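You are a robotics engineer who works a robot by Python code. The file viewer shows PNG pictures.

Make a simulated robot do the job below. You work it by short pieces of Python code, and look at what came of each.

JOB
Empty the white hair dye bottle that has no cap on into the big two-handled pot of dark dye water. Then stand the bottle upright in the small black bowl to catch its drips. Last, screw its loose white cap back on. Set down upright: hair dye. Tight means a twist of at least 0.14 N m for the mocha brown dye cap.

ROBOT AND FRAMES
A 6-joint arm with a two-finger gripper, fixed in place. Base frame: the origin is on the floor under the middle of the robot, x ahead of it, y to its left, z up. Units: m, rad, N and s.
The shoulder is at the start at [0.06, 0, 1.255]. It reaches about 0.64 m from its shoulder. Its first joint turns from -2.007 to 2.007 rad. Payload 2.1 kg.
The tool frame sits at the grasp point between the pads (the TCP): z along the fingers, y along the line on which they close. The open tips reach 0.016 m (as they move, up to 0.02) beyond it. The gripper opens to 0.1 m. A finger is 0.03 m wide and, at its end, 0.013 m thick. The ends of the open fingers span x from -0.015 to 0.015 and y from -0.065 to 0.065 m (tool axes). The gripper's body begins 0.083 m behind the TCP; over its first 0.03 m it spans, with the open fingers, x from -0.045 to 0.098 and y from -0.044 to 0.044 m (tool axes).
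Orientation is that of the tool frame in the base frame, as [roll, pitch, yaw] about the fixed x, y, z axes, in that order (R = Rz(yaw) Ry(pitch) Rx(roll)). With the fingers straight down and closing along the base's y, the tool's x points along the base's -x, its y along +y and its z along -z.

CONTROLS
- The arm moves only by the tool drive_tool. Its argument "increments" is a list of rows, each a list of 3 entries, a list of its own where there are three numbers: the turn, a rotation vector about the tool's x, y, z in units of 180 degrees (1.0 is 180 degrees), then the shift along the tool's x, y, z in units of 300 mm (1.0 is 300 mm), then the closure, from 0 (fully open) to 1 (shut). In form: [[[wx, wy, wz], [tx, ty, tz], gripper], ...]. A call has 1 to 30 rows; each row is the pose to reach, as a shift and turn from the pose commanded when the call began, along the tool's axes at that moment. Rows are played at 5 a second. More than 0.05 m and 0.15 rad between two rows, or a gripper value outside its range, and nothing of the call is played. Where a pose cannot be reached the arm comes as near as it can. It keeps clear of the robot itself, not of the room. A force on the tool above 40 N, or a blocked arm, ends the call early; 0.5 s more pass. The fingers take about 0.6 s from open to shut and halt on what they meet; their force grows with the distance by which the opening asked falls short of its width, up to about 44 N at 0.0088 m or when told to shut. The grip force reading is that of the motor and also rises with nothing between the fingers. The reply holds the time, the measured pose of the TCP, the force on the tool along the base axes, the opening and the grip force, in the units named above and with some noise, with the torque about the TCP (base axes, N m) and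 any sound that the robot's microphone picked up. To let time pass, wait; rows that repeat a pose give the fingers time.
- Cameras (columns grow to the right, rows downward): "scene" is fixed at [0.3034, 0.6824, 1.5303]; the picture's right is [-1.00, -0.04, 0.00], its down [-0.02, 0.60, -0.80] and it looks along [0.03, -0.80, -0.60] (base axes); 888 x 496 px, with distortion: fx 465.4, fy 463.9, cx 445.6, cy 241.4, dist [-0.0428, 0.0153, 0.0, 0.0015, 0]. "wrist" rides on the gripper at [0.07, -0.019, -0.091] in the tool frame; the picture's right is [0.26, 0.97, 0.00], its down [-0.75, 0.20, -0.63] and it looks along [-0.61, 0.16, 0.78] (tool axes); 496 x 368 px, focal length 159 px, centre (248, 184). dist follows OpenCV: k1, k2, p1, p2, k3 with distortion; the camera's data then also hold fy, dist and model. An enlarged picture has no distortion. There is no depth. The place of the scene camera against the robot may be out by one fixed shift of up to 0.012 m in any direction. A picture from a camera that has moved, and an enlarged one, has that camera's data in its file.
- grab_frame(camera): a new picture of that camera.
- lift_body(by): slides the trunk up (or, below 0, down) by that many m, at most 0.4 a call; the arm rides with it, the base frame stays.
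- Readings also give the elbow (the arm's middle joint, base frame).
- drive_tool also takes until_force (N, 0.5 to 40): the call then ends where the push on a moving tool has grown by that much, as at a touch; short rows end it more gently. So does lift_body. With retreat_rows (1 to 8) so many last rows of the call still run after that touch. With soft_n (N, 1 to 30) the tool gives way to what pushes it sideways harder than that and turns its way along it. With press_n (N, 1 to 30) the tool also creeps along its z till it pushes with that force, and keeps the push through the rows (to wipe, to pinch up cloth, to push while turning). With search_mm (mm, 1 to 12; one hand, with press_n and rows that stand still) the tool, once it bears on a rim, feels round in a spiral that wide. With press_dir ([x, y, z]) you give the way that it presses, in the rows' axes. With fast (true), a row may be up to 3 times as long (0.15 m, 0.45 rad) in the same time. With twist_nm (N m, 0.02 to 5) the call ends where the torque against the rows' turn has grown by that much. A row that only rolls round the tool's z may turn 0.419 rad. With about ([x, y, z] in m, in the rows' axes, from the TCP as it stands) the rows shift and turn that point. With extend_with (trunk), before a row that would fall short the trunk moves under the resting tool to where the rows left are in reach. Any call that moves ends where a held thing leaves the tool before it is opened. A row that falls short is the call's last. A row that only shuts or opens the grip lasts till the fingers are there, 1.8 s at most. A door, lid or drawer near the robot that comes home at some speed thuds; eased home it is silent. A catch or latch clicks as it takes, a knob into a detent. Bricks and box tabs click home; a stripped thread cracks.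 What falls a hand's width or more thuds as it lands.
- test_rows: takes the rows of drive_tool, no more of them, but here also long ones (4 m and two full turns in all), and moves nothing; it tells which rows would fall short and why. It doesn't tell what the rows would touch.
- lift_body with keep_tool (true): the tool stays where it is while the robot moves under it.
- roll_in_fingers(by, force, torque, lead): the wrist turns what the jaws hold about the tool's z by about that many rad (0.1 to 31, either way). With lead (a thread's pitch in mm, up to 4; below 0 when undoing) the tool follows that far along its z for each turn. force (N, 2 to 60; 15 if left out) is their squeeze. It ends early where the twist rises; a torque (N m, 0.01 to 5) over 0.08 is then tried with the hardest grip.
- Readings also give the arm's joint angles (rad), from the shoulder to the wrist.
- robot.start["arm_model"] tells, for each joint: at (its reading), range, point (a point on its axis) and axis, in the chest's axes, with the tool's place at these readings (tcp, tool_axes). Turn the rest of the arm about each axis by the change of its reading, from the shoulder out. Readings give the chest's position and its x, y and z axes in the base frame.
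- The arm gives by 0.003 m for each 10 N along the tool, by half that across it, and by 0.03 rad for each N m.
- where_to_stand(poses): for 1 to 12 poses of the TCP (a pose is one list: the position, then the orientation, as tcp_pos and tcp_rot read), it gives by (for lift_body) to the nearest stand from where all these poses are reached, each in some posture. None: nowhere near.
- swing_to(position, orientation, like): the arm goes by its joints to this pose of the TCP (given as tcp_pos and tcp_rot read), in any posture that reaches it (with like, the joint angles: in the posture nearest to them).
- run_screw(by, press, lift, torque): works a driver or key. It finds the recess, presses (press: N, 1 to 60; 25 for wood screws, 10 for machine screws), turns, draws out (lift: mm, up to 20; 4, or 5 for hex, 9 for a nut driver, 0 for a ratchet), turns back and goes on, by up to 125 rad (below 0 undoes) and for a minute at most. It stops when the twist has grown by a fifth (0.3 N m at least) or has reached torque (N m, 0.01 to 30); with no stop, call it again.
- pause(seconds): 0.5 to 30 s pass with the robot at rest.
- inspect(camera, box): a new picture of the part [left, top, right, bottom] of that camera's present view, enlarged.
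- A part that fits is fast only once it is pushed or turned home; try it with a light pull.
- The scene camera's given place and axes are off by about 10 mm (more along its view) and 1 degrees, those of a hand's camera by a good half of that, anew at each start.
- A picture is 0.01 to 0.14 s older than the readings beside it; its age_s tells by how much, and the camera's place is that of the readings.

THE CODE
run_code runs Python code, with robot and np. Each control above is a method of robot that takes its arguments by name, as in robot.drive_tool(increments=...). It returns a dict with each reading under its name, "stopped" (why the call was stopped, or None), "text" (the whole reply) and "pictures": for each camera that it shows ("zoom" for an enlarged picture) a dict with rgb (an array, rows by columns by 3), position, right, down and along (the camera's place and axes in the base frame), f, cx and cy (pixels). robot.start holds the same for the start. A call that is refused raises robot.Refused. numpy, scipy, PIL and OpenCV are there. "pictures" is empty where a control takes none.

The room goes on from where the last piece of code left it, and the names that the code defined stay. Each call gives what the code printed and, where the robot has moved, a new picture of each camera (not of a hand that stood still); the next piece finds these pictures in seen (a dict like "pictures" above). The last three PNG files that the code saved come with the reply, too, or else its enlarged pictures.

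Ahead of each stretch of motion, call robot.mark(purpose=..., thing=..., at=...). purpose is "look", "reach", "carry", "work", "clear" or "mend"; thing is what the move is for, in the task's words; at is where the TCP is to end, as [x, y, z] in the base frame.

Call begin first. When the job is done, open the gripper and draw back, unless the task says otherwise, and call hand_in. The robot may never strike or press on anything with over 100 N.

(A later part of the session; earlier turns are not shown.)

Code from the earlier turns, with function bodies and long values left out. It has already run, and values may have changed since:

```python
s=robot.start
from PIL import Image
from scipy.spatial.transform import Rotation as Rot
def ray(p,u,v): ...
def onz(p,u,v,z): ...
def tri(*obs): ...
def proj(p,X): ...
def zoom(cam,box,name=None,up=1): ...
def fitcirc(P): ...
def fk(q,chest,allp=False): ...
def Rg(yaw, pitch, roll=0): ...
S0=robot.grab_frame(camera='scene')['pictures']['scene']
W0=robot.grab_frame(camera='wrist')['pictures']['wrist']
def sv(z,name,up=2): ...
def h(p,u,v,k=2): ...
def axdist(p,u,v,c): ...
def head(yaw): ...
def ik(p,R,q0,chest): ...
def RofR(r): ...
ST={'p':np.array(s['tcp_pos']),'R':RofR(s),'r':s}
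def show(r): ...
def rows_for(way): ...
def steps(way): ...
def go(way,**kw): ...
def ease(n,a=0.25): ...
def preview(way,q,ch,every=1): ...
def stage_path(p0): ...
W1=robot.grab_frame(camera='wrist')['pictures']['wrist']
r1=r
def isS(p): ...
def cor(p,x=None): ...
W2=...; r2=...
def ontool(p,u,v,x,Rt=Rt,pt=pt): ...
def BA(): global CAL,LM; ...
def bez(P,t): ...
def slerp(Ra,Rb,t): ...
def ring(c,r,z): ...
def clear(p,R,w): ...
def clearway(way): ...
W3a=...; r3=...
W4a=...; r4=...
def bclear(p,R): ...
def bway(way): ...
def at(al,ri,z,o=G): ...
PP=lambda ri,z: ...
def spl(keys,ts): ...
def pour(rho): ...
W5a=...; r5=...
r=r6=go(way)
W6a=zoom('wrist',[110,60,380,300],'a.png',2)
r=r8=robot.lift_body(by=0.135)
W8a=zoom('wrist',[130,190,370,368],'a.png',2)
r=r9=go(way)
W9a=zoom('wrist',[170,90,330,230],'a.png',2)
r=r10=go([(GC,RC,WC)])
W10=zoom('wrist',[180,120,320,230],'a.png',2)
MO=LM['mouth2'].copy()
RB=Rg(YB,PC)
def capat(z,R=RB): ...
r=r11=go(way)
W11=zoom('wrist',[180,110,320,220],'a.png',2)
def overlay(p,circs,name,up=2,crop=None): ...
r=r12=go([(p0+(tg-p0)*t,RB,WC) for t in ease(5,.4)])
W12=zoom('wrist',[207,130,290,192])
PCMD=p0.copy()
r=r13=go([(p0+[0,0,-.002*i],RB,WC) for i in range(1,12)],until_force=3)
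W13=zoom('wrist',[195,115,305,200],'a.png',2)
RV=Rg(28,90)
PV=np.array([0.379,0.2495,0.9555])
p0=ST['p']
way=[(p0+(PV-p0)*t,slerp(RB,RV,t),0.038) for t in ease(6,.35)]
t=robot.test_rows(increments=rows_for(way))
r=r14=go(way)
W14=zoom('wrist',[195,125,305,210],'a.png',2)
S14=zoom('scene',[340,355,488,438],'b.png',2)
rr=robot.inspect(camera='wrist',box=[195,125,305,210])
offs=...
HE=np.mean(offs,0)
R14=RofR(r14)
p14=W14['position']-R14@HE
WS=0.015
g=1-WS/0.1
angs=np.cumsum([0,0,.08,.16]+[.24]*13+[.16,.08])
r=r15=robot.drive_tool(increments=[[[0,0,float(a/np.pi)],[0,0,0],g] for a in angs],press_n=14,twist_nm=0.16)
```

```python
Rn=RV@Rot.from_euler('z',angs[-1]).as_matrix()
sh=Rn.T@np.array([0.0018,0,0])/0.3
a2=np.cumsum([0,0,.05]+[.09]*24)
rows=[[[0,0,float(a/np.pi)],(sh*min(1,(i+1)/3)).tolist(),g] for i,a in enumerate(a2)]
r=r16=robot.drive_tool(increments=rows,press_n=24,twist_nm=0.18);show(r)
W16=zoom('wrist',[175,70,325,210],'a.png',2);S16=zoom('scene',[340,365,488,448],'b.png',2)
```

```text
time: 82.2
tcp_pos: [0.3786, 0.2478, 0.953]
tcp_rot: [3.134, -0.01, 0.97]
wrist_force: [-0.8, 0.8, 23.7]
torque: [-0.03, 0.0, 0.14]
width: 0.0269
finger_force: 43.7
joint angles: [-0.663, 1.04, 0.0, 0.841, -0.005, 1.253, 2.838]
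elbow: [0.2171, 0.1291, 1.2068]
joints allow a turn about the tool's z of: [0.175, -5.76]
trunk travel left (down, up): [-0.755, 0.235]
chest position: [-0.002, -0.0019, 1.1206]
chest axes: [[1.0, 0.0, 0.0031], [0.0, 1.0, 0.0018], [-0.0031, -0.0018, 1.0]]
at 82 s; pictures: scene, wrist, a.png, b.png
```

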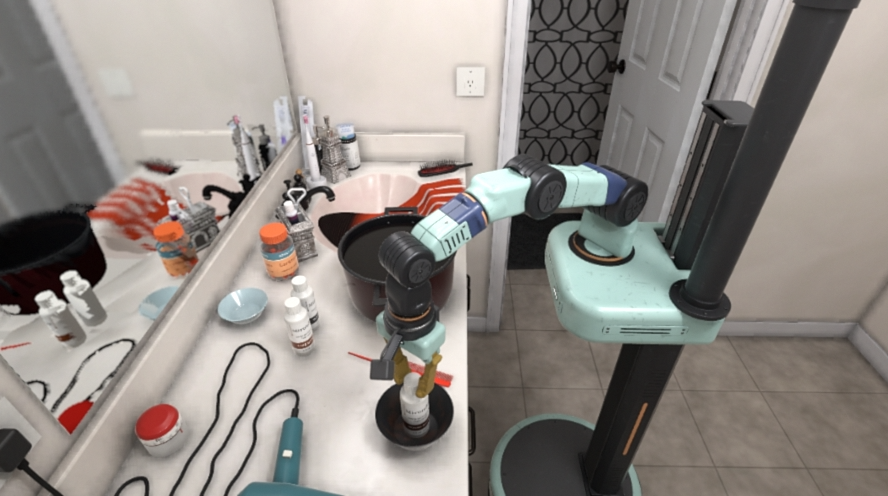

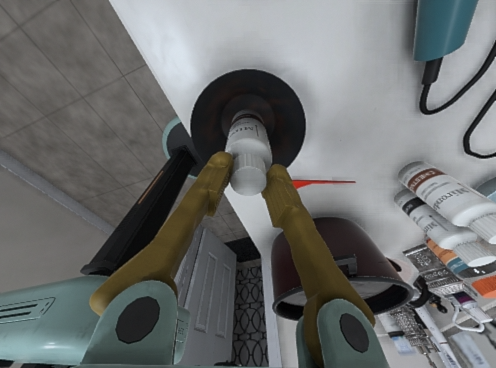

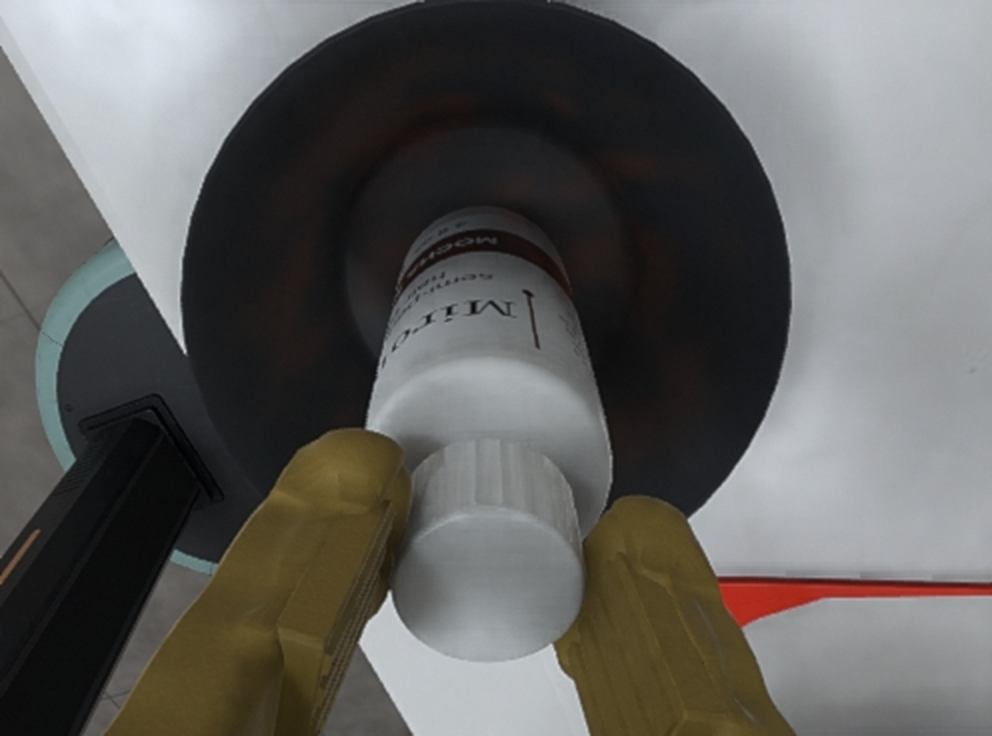

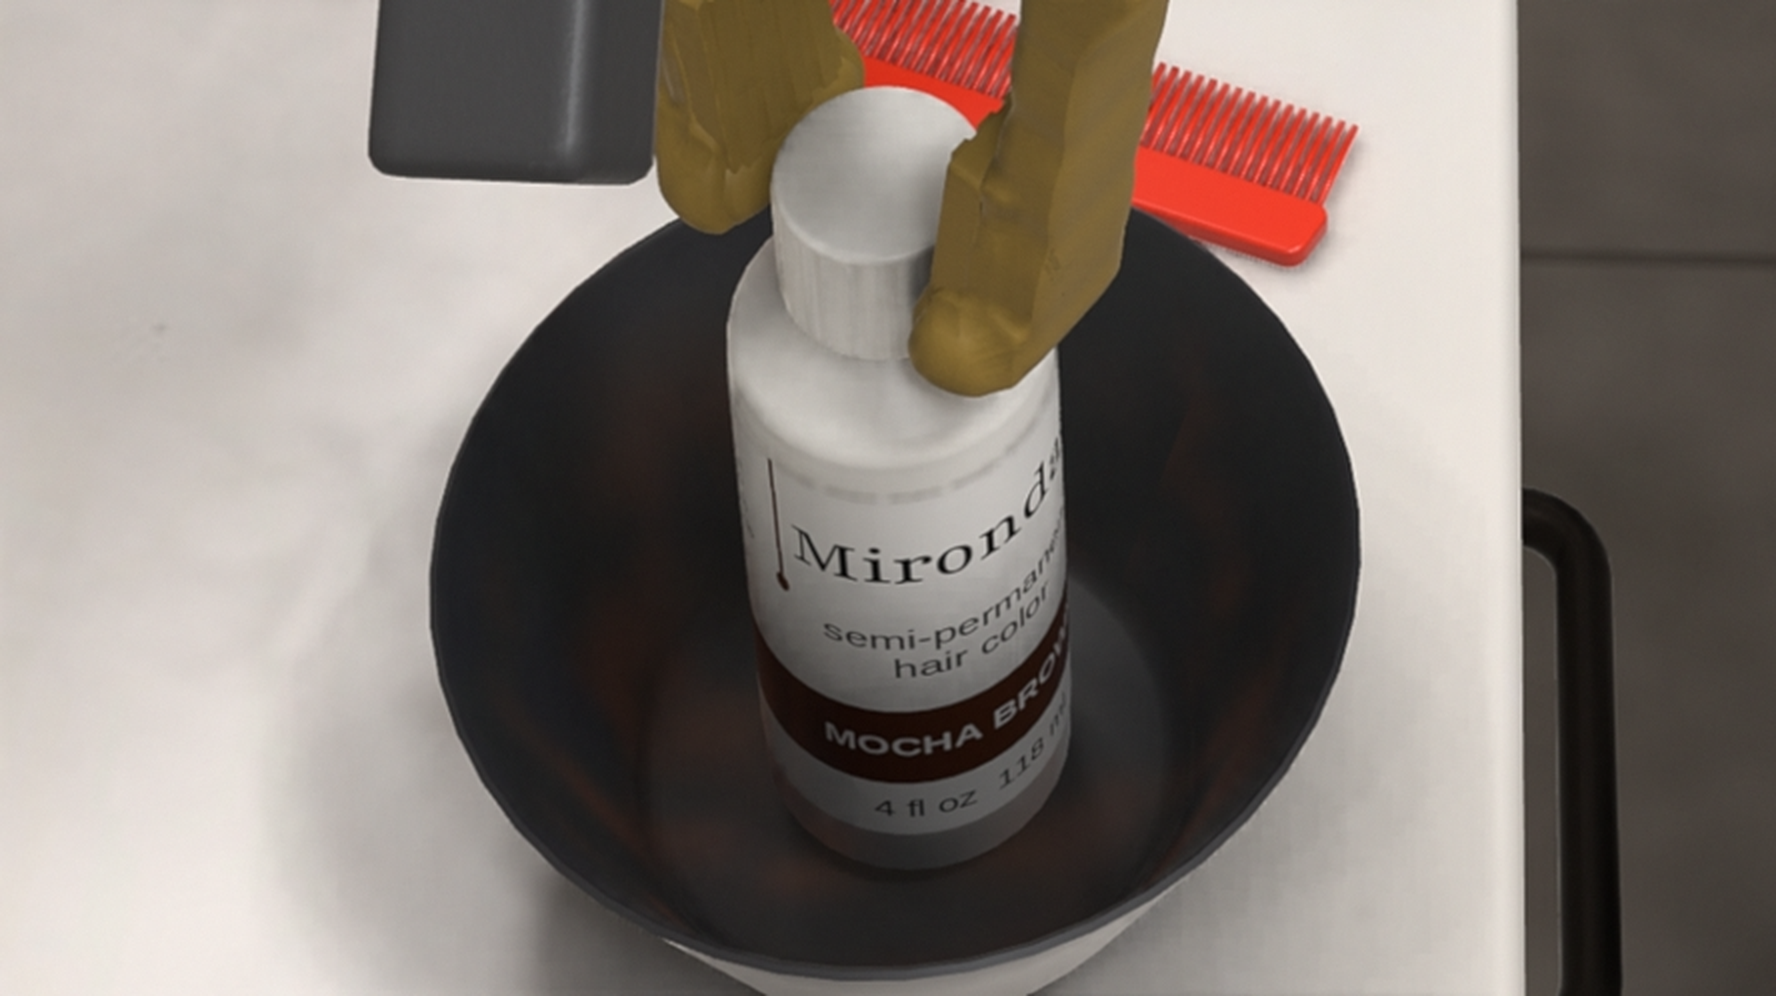

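```python
a3=[0,0,0,.03,.06,.09,.12,.145]
r=r17=robot.drive_tool(increments=[[[0,0,float(a/np.pi)],[0,0,0],g] for a in a3],press_n=30,twist_nm=0.14);show(r)
T=[r['torque'][2]]
for i in range(3):
    r=robot.pause(seconds=0.5);T.append(r['torque'][2]);print(r['torque'],r['mean force'])
print(np.mean(T))
W17=zoom('wrist',[175,70,325,210],'a.png',2);S17=zoom('scene',[340,365,488,448],'b.png',2)
```

```text
time: 84.5
tcp_pos: [0.3772, 0.2464, 0.953]
tcp_rot: [3.136, -0.017, 0.823]
wrist_force: [0.6, 0.3, 30.9]
torque: [-0.04, -0.06, 0.19]
width: 0.0269
finger_force: 43.8
joint angles: [-0.661, 1.03, 0.0, 0.867, -0.003, 1.232, 2.979]
elbow: [0.2189, 0.1244, 1.2068]
joints allow a turn about the tool's z of: [0.0, -5.934]
trunk travel left (down, up): [-0.755, 0.235]
chest position: [-0.0032, -0.0023, 1.1203]
chest axes: [[1.0, 0.0, 0.0037], [0.0, 1.0, 0.0023], [-0.0037, -0.0023, 1.0]]
[0.0, -0.04, -0.01] [0.6, -0.01, 30.27]
[-0.01, -0.05, -0.01] [0.69, 0.0, 30.29]
[-0.01, -0.03, 0.02] [0.27, 0.43, 31.1]
0.047499999999999994
at 86 s; pictures: scene, wrist, a.png, b.png
```

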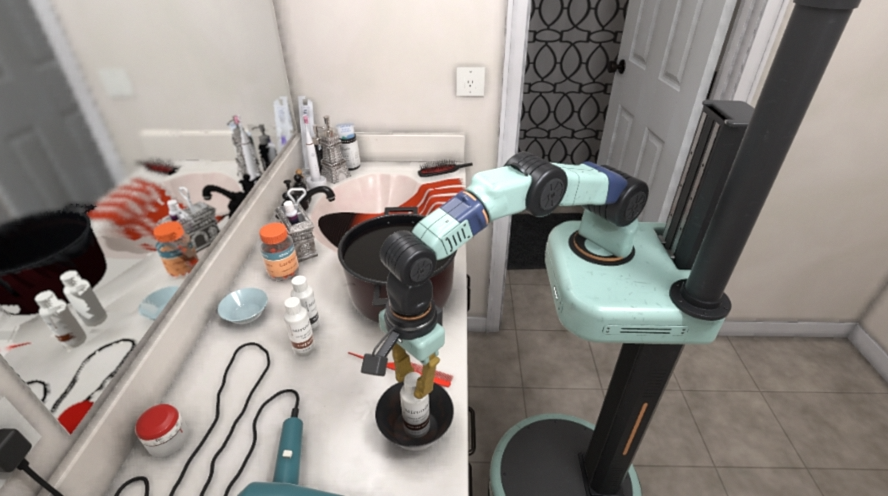

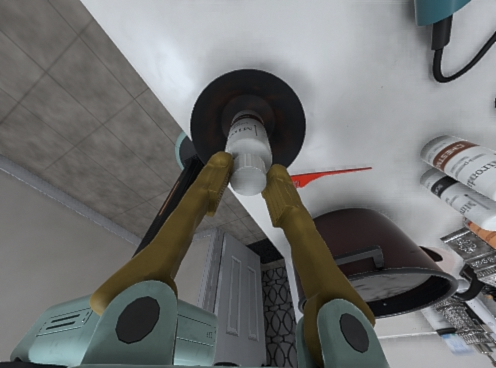

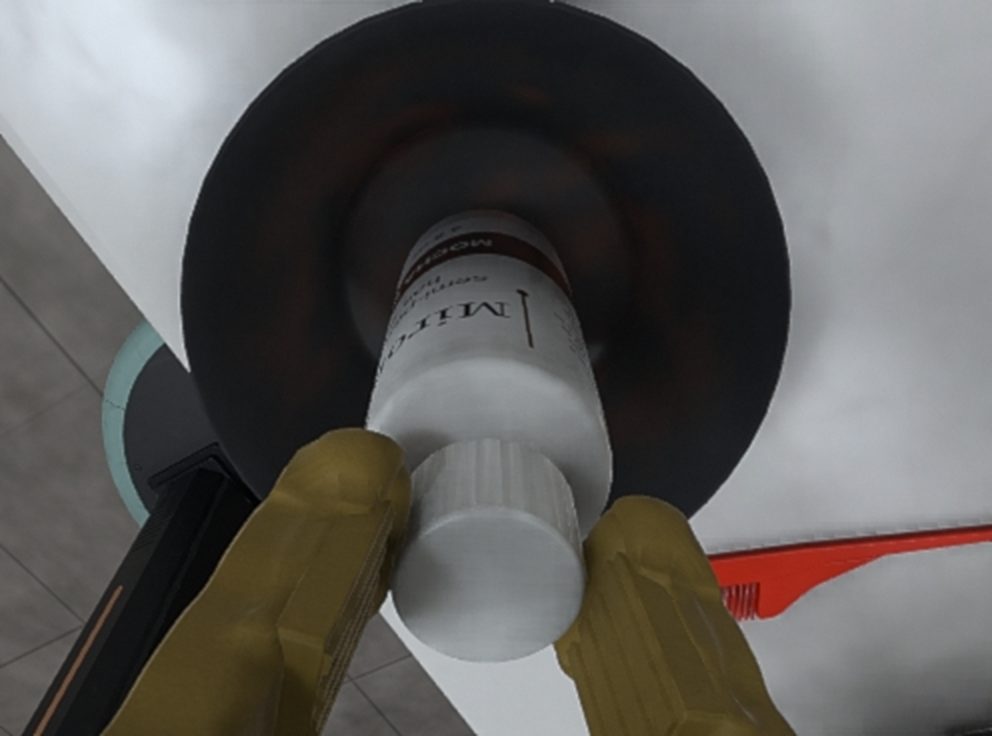

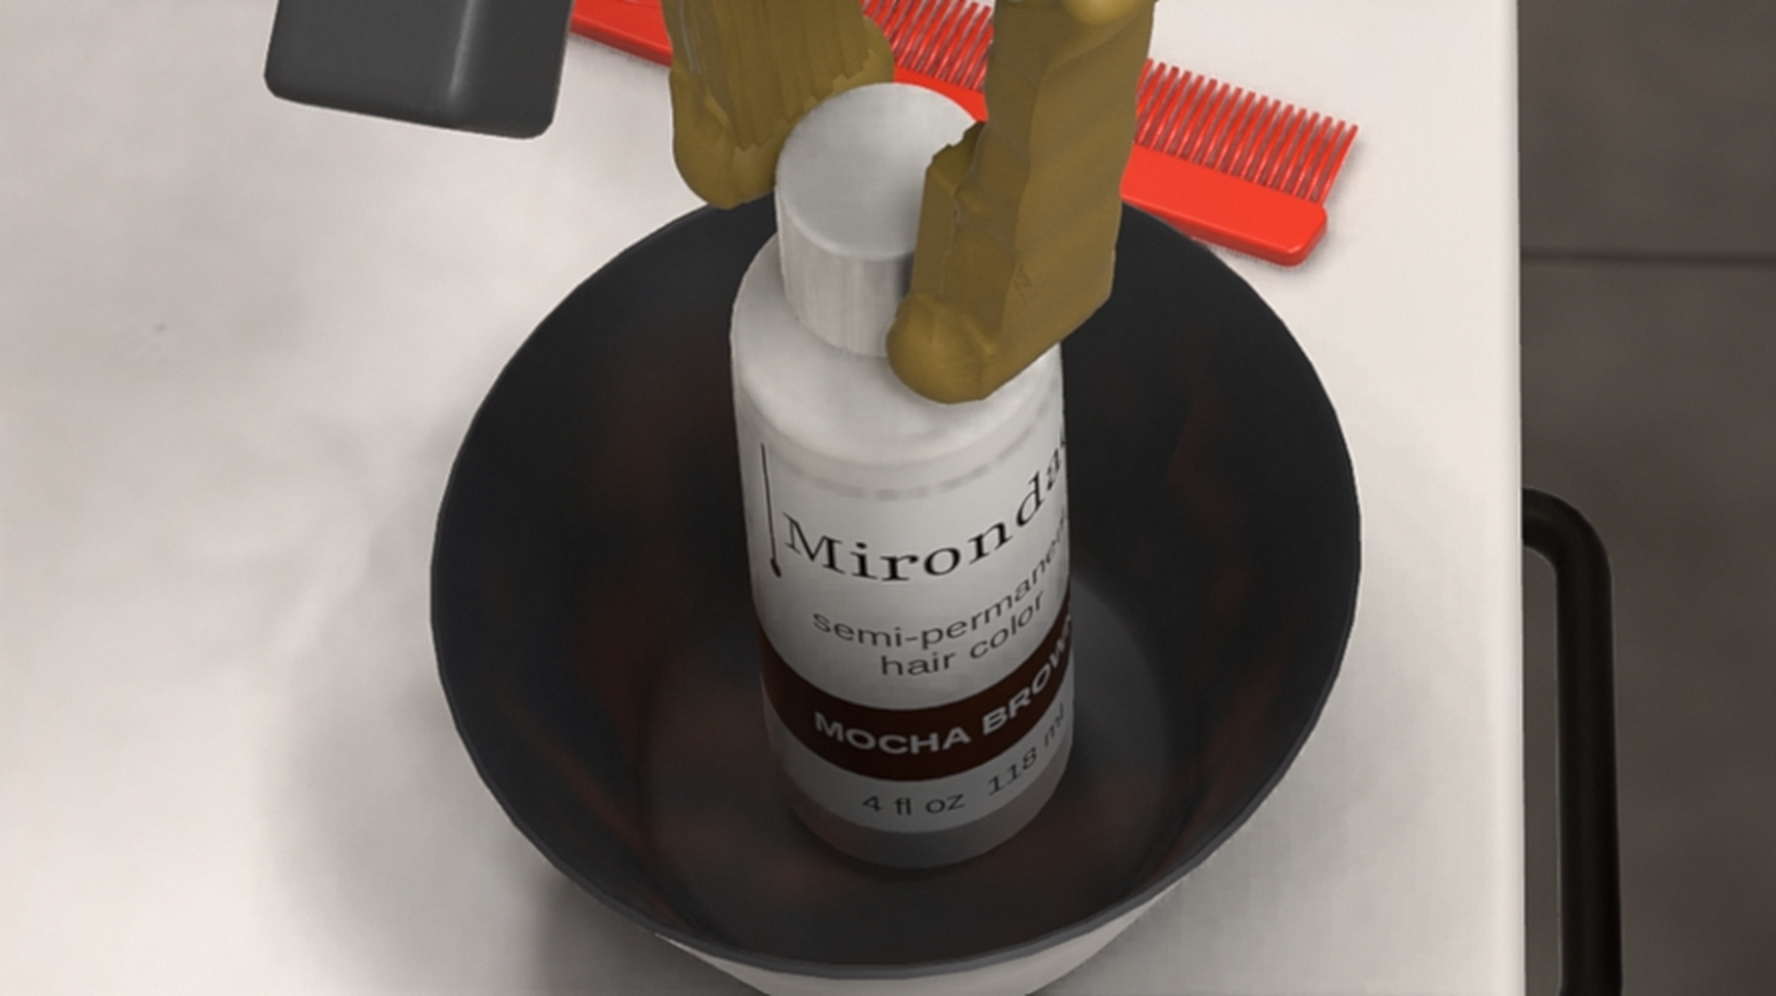

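```python
Rn=RV@Rot.from_euler('z',angs[-1]+a2[-1]+a3[-1]).as_matrix()
d=Rn.T@np.array([-0.0015,0,0.0082])/0.3
r=robot.drive_tool(increments=[[[0,0,0],(d*t).tolist(),g] for t in (.3,.7,1)]);show(r)
fz=r['wrist_force'][2]
assert fz<7
go_=1-0.037/0.1
up=-max(0,fz)*0.0003/0.3
r=robot.drive_tool(increments=[[[0,0,0],[0,0,0],go_]]);print(r['width'],r['tcp_pos'])
assert r['width']>0.034
r=r18=robot.drive_tool(increments=[[[0,0,-a/np.pi],[0,0,0],go_] for a in (.12,.36,.58,.7)]);show(r)
W18=zoom('wrist',[175,70,325,210],'a.png',2);S18=zoom('scene',[340,365,488,448],'b.png',2)
```

```text
time: 87.0
tcp_pos: [0.3773, 0.2469, 0.9533]
tcp_rot: [3.136, -0.011, 0.816]
wrist_force: [1.7, -0.5, 11.8]
torque: [-0.04, -0.18, -0.02]
width: 0.0269
finger_force: 43.8
joint angles: [-0.663, 1.018, 0.0, 0.881, -0.003, 1.232, 2.991]
elbow: [0.2179, 0.124, 1.2078]
joints allow a turn about the tool's z of: [0.0, -5.934]
trunk travel left (down, up): [-0.755, 0.235]
chest position: [-0.0019, -0.0013, 1.119]
chest axes: [[1.0, -0.0001, 0.0013], [0.0001, 1.0, 0.0009], [-0.0013, -0.0009, 1.0]]
Traceback (most recent call last):
  File "code41", line 6, in <module>
    assert fz<7
           ^^^^
AssertionError
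at 87 s; pictures: scene, wrist
```

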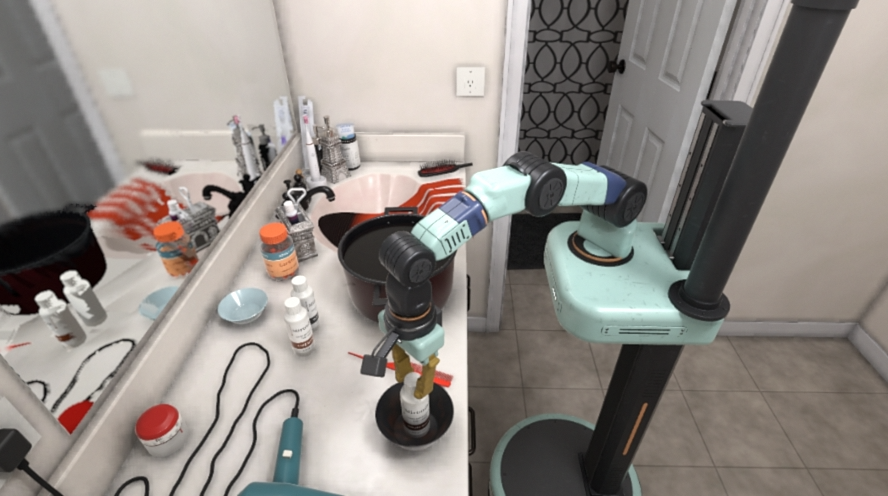

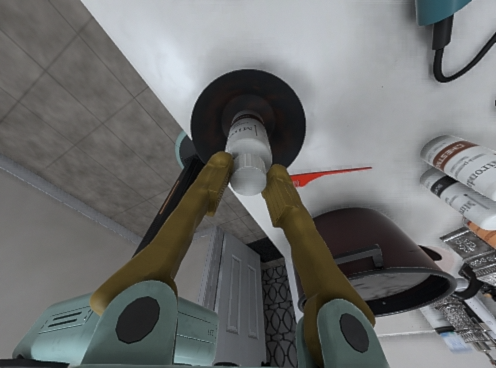

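```python
d=Rn.T@np.array([0,0,0.0043])/0.3
r=robot.drive_tool(increments=[[[0,0,0],(d*t).tolist(),g] for t in (.5,1)]);print(r['tcp_pos'],r['wrist_force'],r['torque'])
assert r['wrist_force'][2]<6
go_=1-0.037/0.1
r=robot.drive_tool(increments=[[[0,0,0],[0,0,0],go_]]);print(r['width'],r['tcp_pos'])
assert r['width']>0.034
r=r18=robot.drive_tool(increments=[[[0,0,-a/np.pi],[0,0,0],go_] for a in (.12,.36,.58,.7)]);show(r)
W18=zoom('wrist',[195,125,305,210],'a.png',2);S18=zoom('scene',[340,365,488,448],'b.png',2)
```

```text
[0.3782, 0.2493, 0.9538] [0.1, -0.6, 3.5] [-0.07, -0.08, -0.01]
0.037 [0.3784, 0.2489, 0.9521]
time: 89.6
tcp_pos: [0.3785, 0.2484, 0.9526]
tcp_rot: [3.141, 0.004, 1.521]
wrist_force: [0.3, 0.6, 0.2]
torque: [0.0, -0.01, -0.01]
width: 0.037
finger_force: 0.1
joint angles: [-0.663, 1.033, 0.0, 0.853, -0.002, 1.255, 2.283]
elbow: [0.2215, 0.1213, 1.205]
joints allow a turn about the tool's z of: [0.698, -5.236]
trunk travel left (down, up): [-0.755, 0.235]
chest position: [-0.0006, 0.001, 1.1204]
chest axes: [[1.0, 0.0, 0.0], [0.0, 1.0, -0.0003], [0.0, 0.0003, 1.0]]
at 90 s; pictures: scene, wrist, a.png, b.png
```

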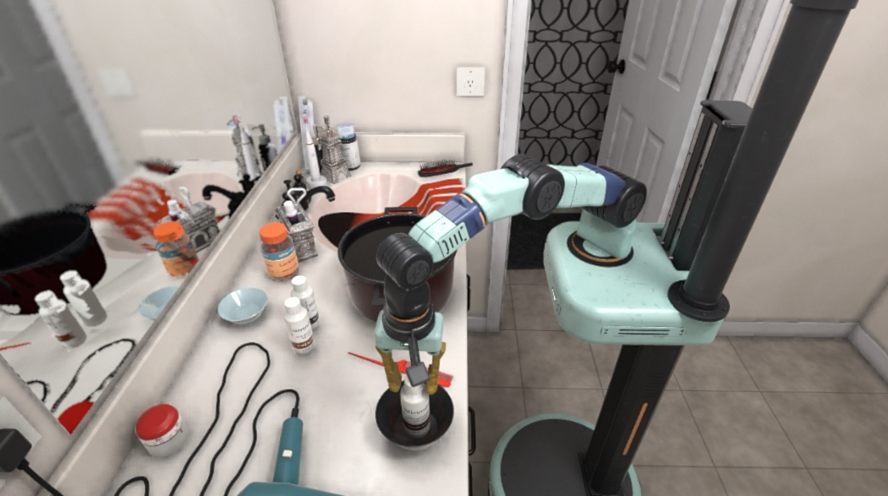

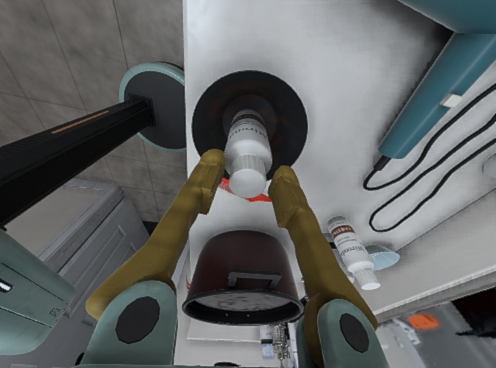

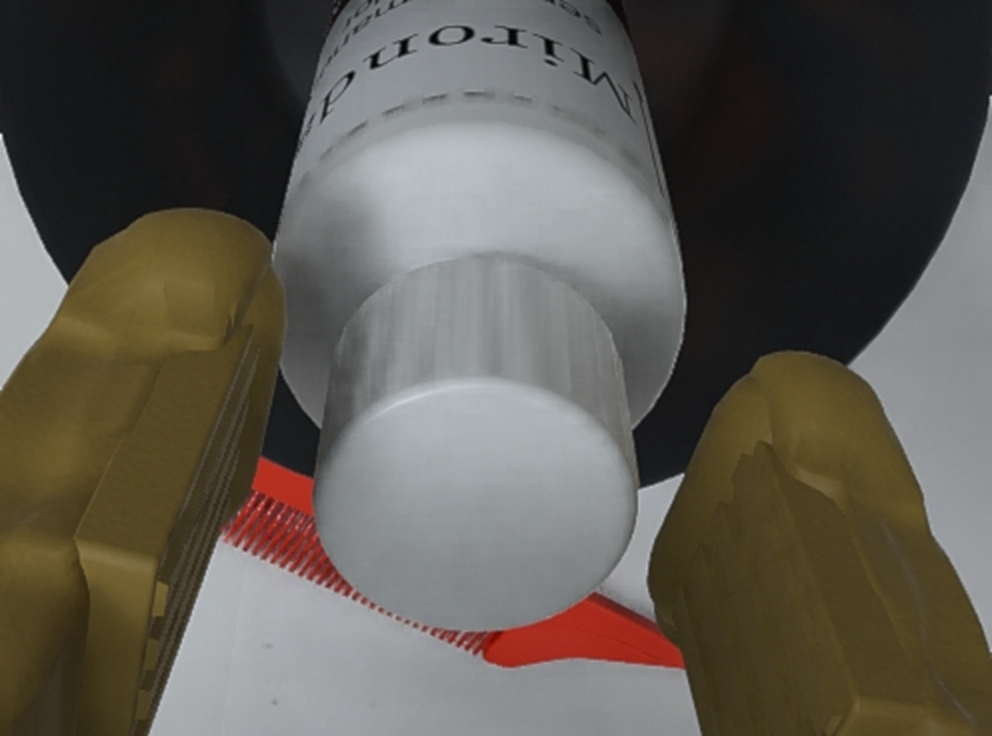

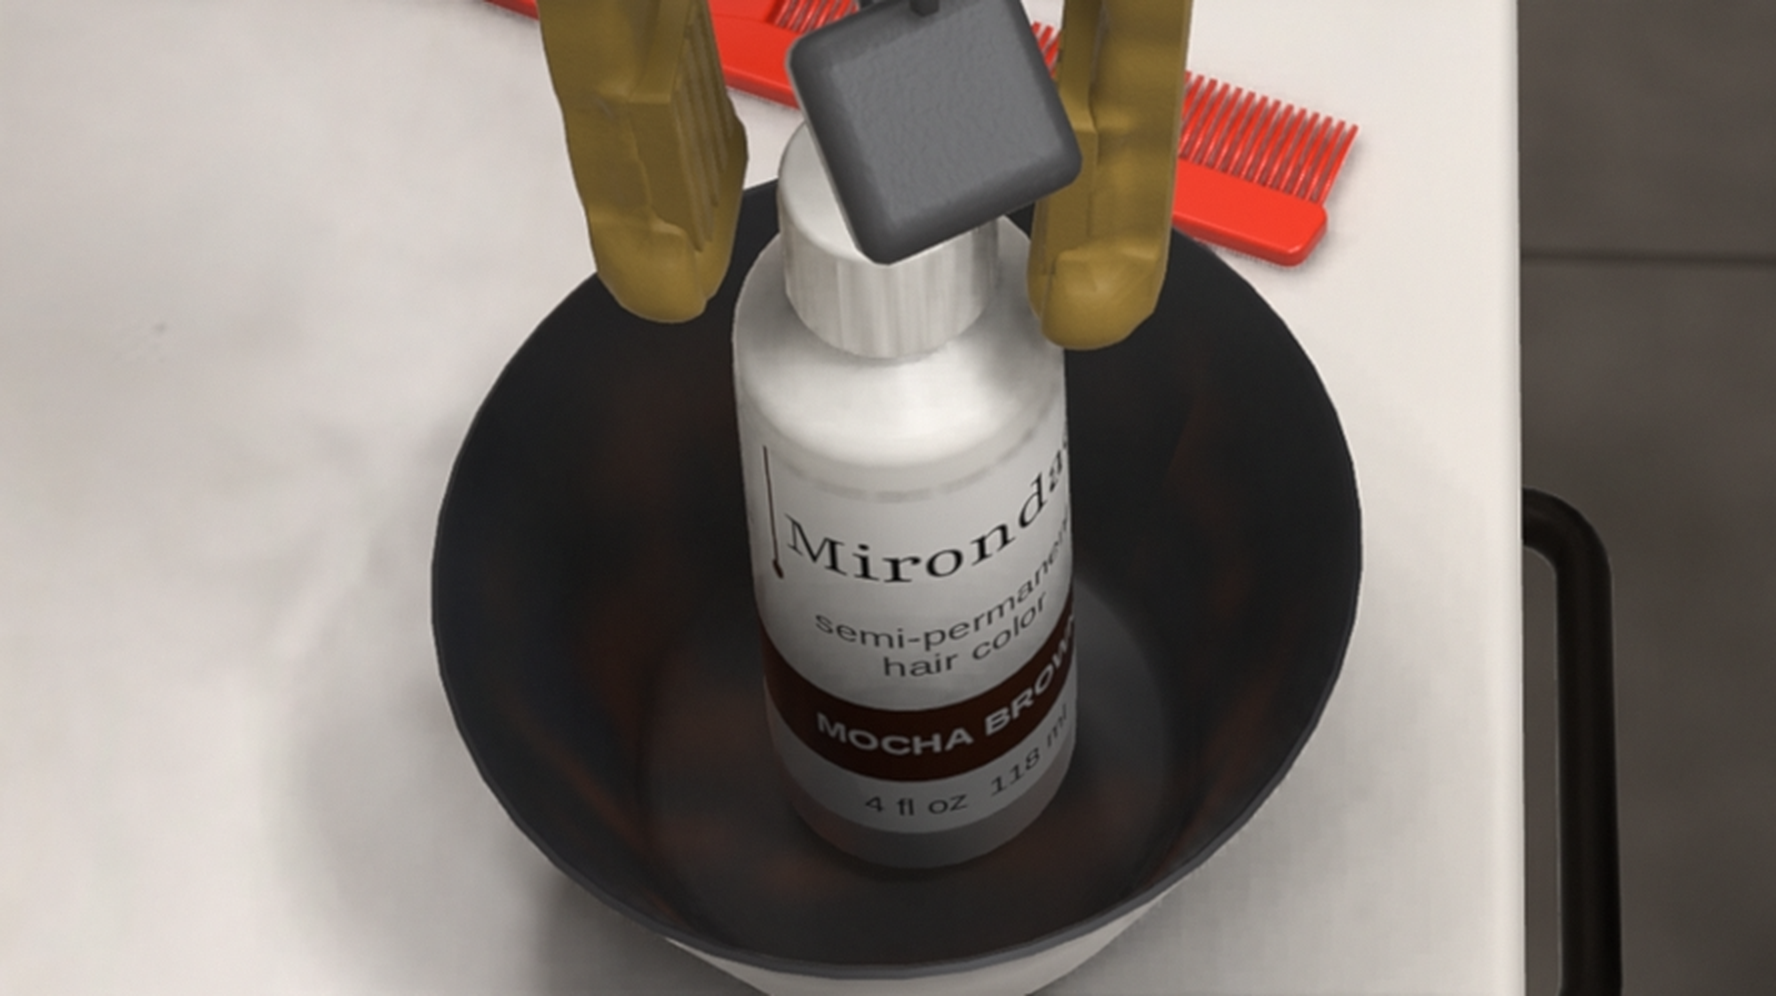

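```python
Rn=Rn@Rot.from_euler('z',-.7).as_matrix()
r=robot.drive_tool(increments=[[[0,0,0],[0,0,0],g]]);print(r['width'],r['finger_force'])
D=np.array([0.0026,0.0016,-0.0135]);d=Rn.T@D/0.3
r=robot.drive_tool(increments=[[[0,0,0],(d*t).tolist(),g] for t in (.25,.55,.85,1)]);print(r['tcp_pos'],r['wrist_force'],r['torque'],r['stopped'])
dz=float(np.clip((35.5-r['wrist_force'][2])/2280,0,0.005));D[2]-=dz
W19a=zoom('wrist',[195,105,305,190],'c.png',2)
rows=[[[0,0,0],[0,0,dz/0.3],g]]+[[[0,0,float(a/np.pi)],[0,0,dz/0.3],g] for a in np.arange(1,9)*.06]
r=r19=robot.drive_tool(increments=rows,twist_nm=0.2);show(r)
W19=zoom('wrist',[195,105,305,190],'a.png',2);S19=zoom('scene',[340,365,488,448],'b.png',2)
```

```text
0.0263 42.4
[0.3782, 0.2472, 0.9505] [-0.8, -1.3, 29.4] [-0.05, 0.06, 0.02] None
time: 92.4
tcp_pos: [0.3824, 0.2516, 0.9517]
tcp_rot: [3.141, -0.005, 1.463]
wrist_force: [-0.4, -0.6, 5.6]
torque: [0.02, 0.01, 0.0]
width: 0.0263
finger_force: 42.4
joint angles: [-0.66, 1.065, 0.0, 0.789, 0.003, 1.285, 2.339]
elbow: [0.2185, 0.1259, 1.1986]
joints allow a turn about the tool's z of: [0.524, -5.236]
trunk travel left (down, up): [-0.755, 0.235]
chest position: [0.0001, 0.0005, 1.119]
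chest axes: [[1.0, 0.0, 0.0], [0.0, 1.0, -0.0003], [0.0, 0.0003, 1.0]]
stopped in row 4: the torque grew by the amount asked; the commanded pose is now the measured one
at 93 s; pictures: scene, wrist, c.png, a.png, b.png
```

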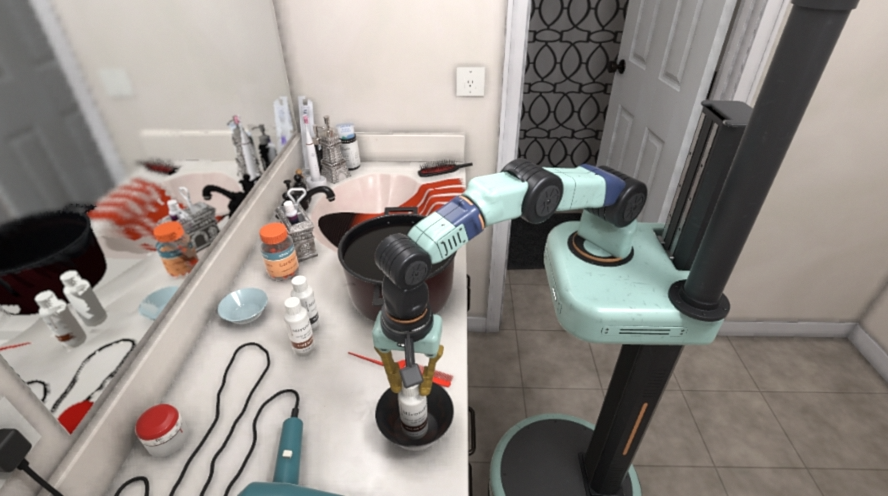

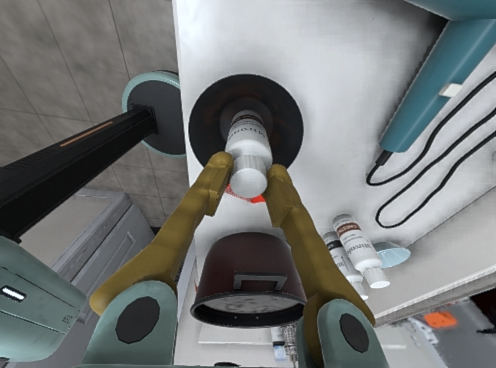

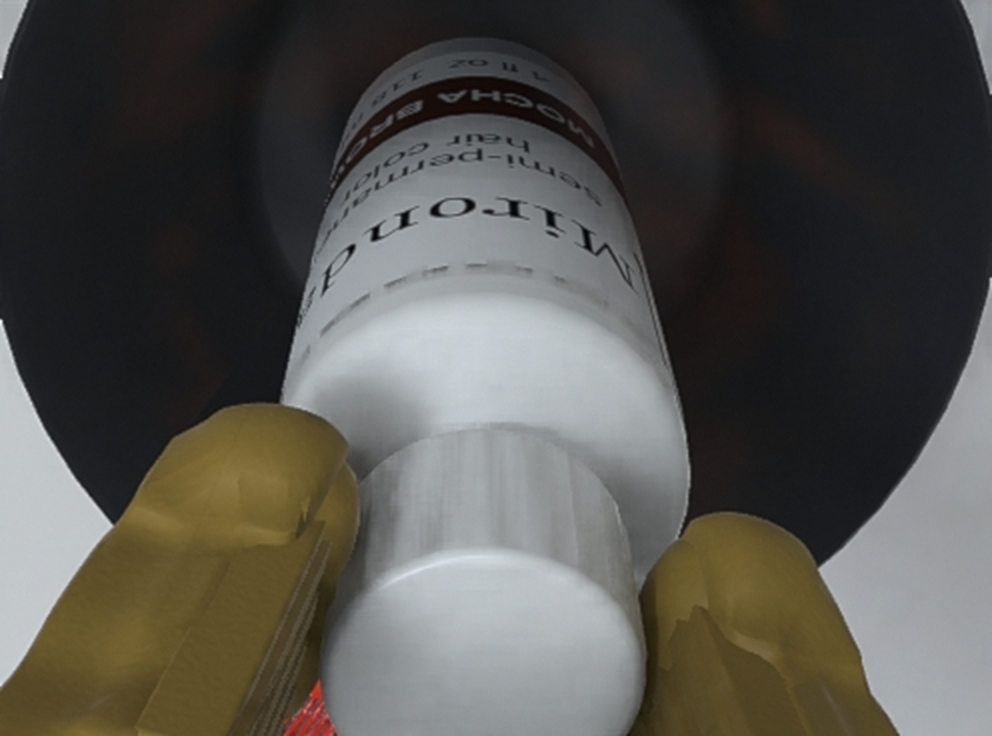

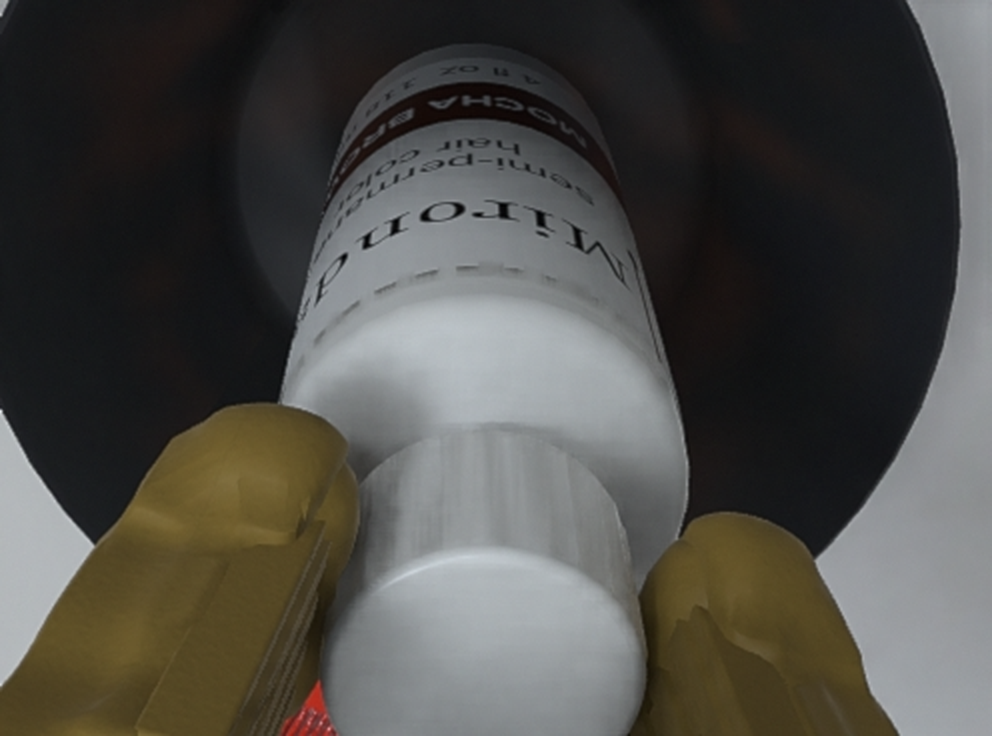

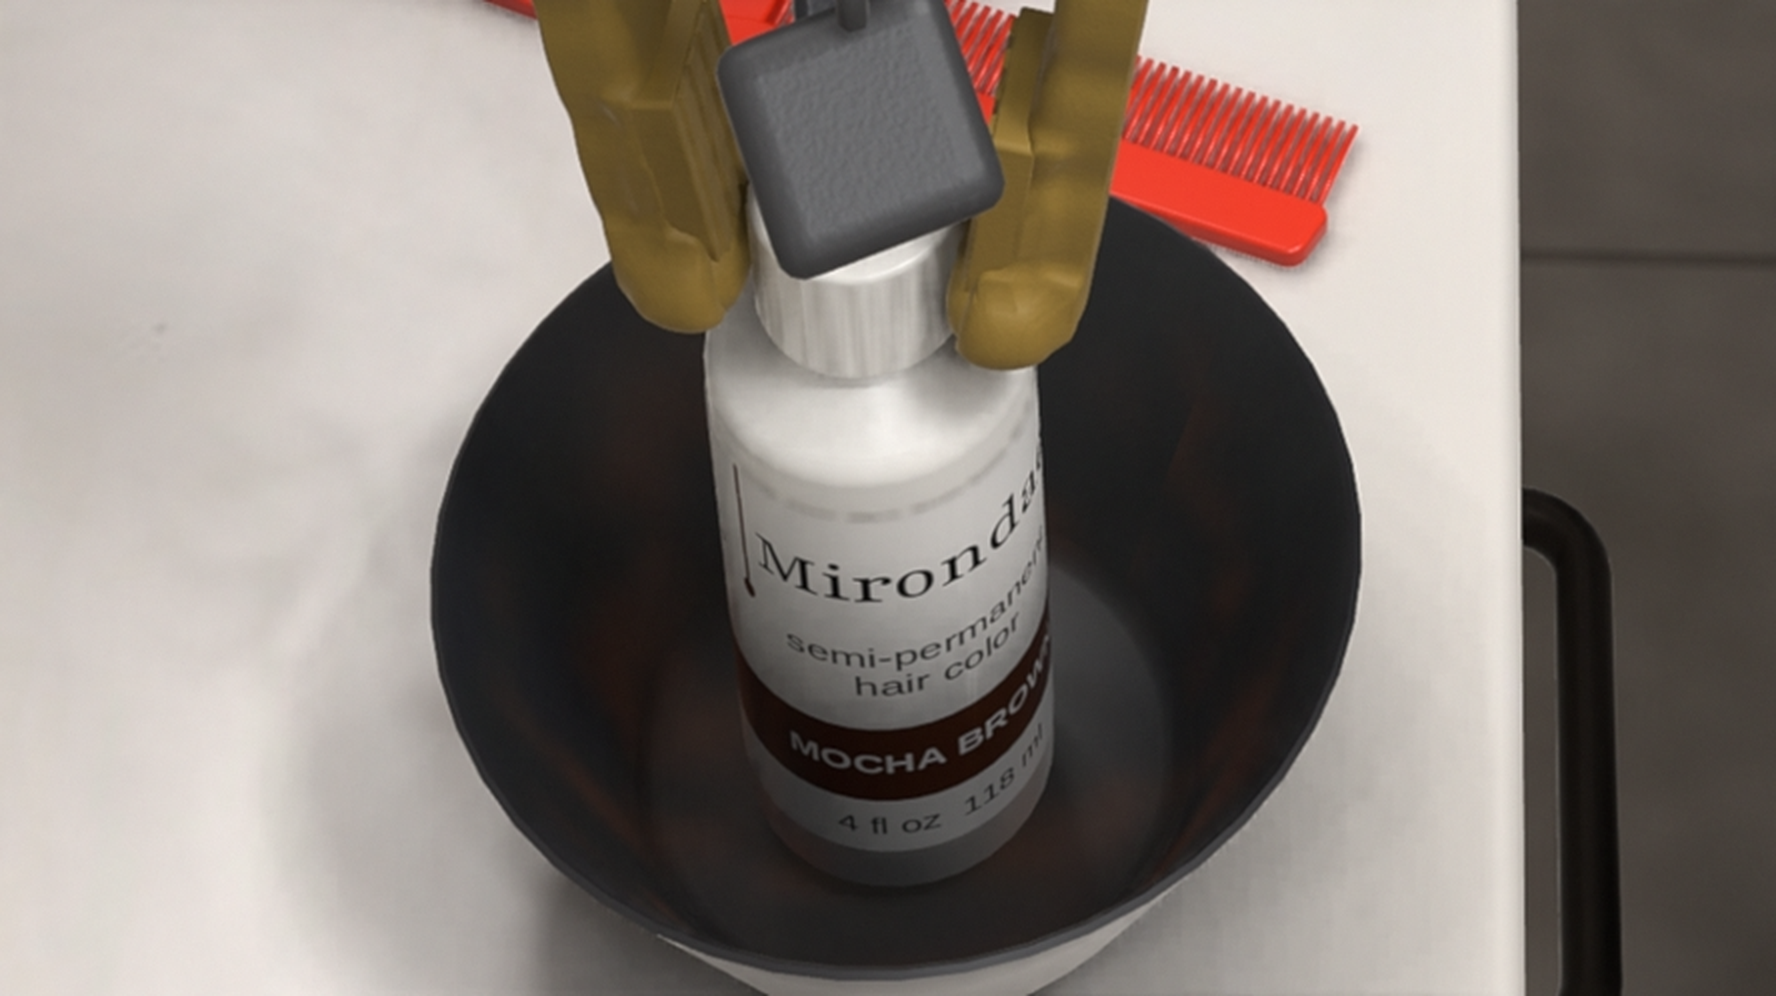

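```python
ST.update(p=np.array(r19['tcp_pos'])-[0,0,.0024],R=RofR(r19))
p0,R0=ST['p'],ST['R']
end=np.array([0.335,0.215,1.06])
robot.mark(purpose='clear',thing='capped hair dye bottle',at=end.tolist())
r=go([(p0+[0,0,.002],R0,WS),(p0+[0,0,.002],R0,0.055)])
assert r['width']>0.045
p0=ST['p']
way=[(bez([p0,p0+[-.002,-.002,.05],p0+[-.015,-.012,.09],end],t),R0,0.055+0.045*t) for t in ease(10,.35)]
t=robot.test_rows(increments=rows_for(way));print(t['text'])
assert 'every row' in t['text']
r=go(way)
SFa=zoom('scene',[340,365,488,448],'a.png',2);SFb=zoom('scene',[200,190,500,470],'b.png',2)
F=robot.grab_frame(camera='scene')['pictures']['scene']
Image.fromarray(np.hstack([S0['rgb'][150:,100:500],F['rgb'][150:,100:500]])).resize((1600,692)).save('c.png')
```

```text
time: 93.6
tcp_pos: [0.382, 0.2509, 0.9504]
tcp_rot: [3.137, 0.002, 1.462]
wrist_force: [-0.5, -0.4, 0.2]
torque: [-0.02, -0.01, 0.02]
width: 0.0547
finger_force: 0.0
joint angles: [-0.665, 1.068, 0.0, 0.789, -0.005, 1.281, 2.346]
elbow: [0.225, 0.1267, 1.2005]
joints allow a turn about the tool's z of: [0.524, -5.236]
trunk travel left (down, up): [-0.755, 0.235]
chest position: [0.0, 0.0005, 1.1194]
chest axes: [[1.0, 0.0, 0.0001], [0.0, 1.0, -0.0002], [-0.0001, 0.0002, 1.0]]
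err [-0.0004 -0.0007 -0.0009] [-0.0074 -0.0032 -0.001 ]
every row is in reach
time: 95.9
tcp_pos: [0.3343, 0.2138, 1.0601]
tcp_rot: [3.14, -0.007, 1.463]
wrist_force: [0.1, -0.4, -0.4]
torque: [0.0, 0.02, 0.03]
width: 0.0994
finger_force: 0.0
joint angles: [-0.658, 0.571, 0.0, 1.183, 0.003, 1.379, 2.337]
elbow: [0.1733, 0.088, 1.288]
joints allow a turn about the tool's z of: [0.524, -5.236]
trunk travel left (down, up): [-0.755, 0.235]
chest position: [-0.0001, 0.0004, 1.1194]
chest axes: [[1.0, 0.0, 0.0002], [0.0, 1.0, -0.0001], [-0.0002, 0.0001, 1.0]]
err [-0.0007 -0.0012  0.0001] [ 0.0019 -0.0012 -0.    ]
at 96 s; pictures: scene, wrist, a.png, b.png, c.png
```

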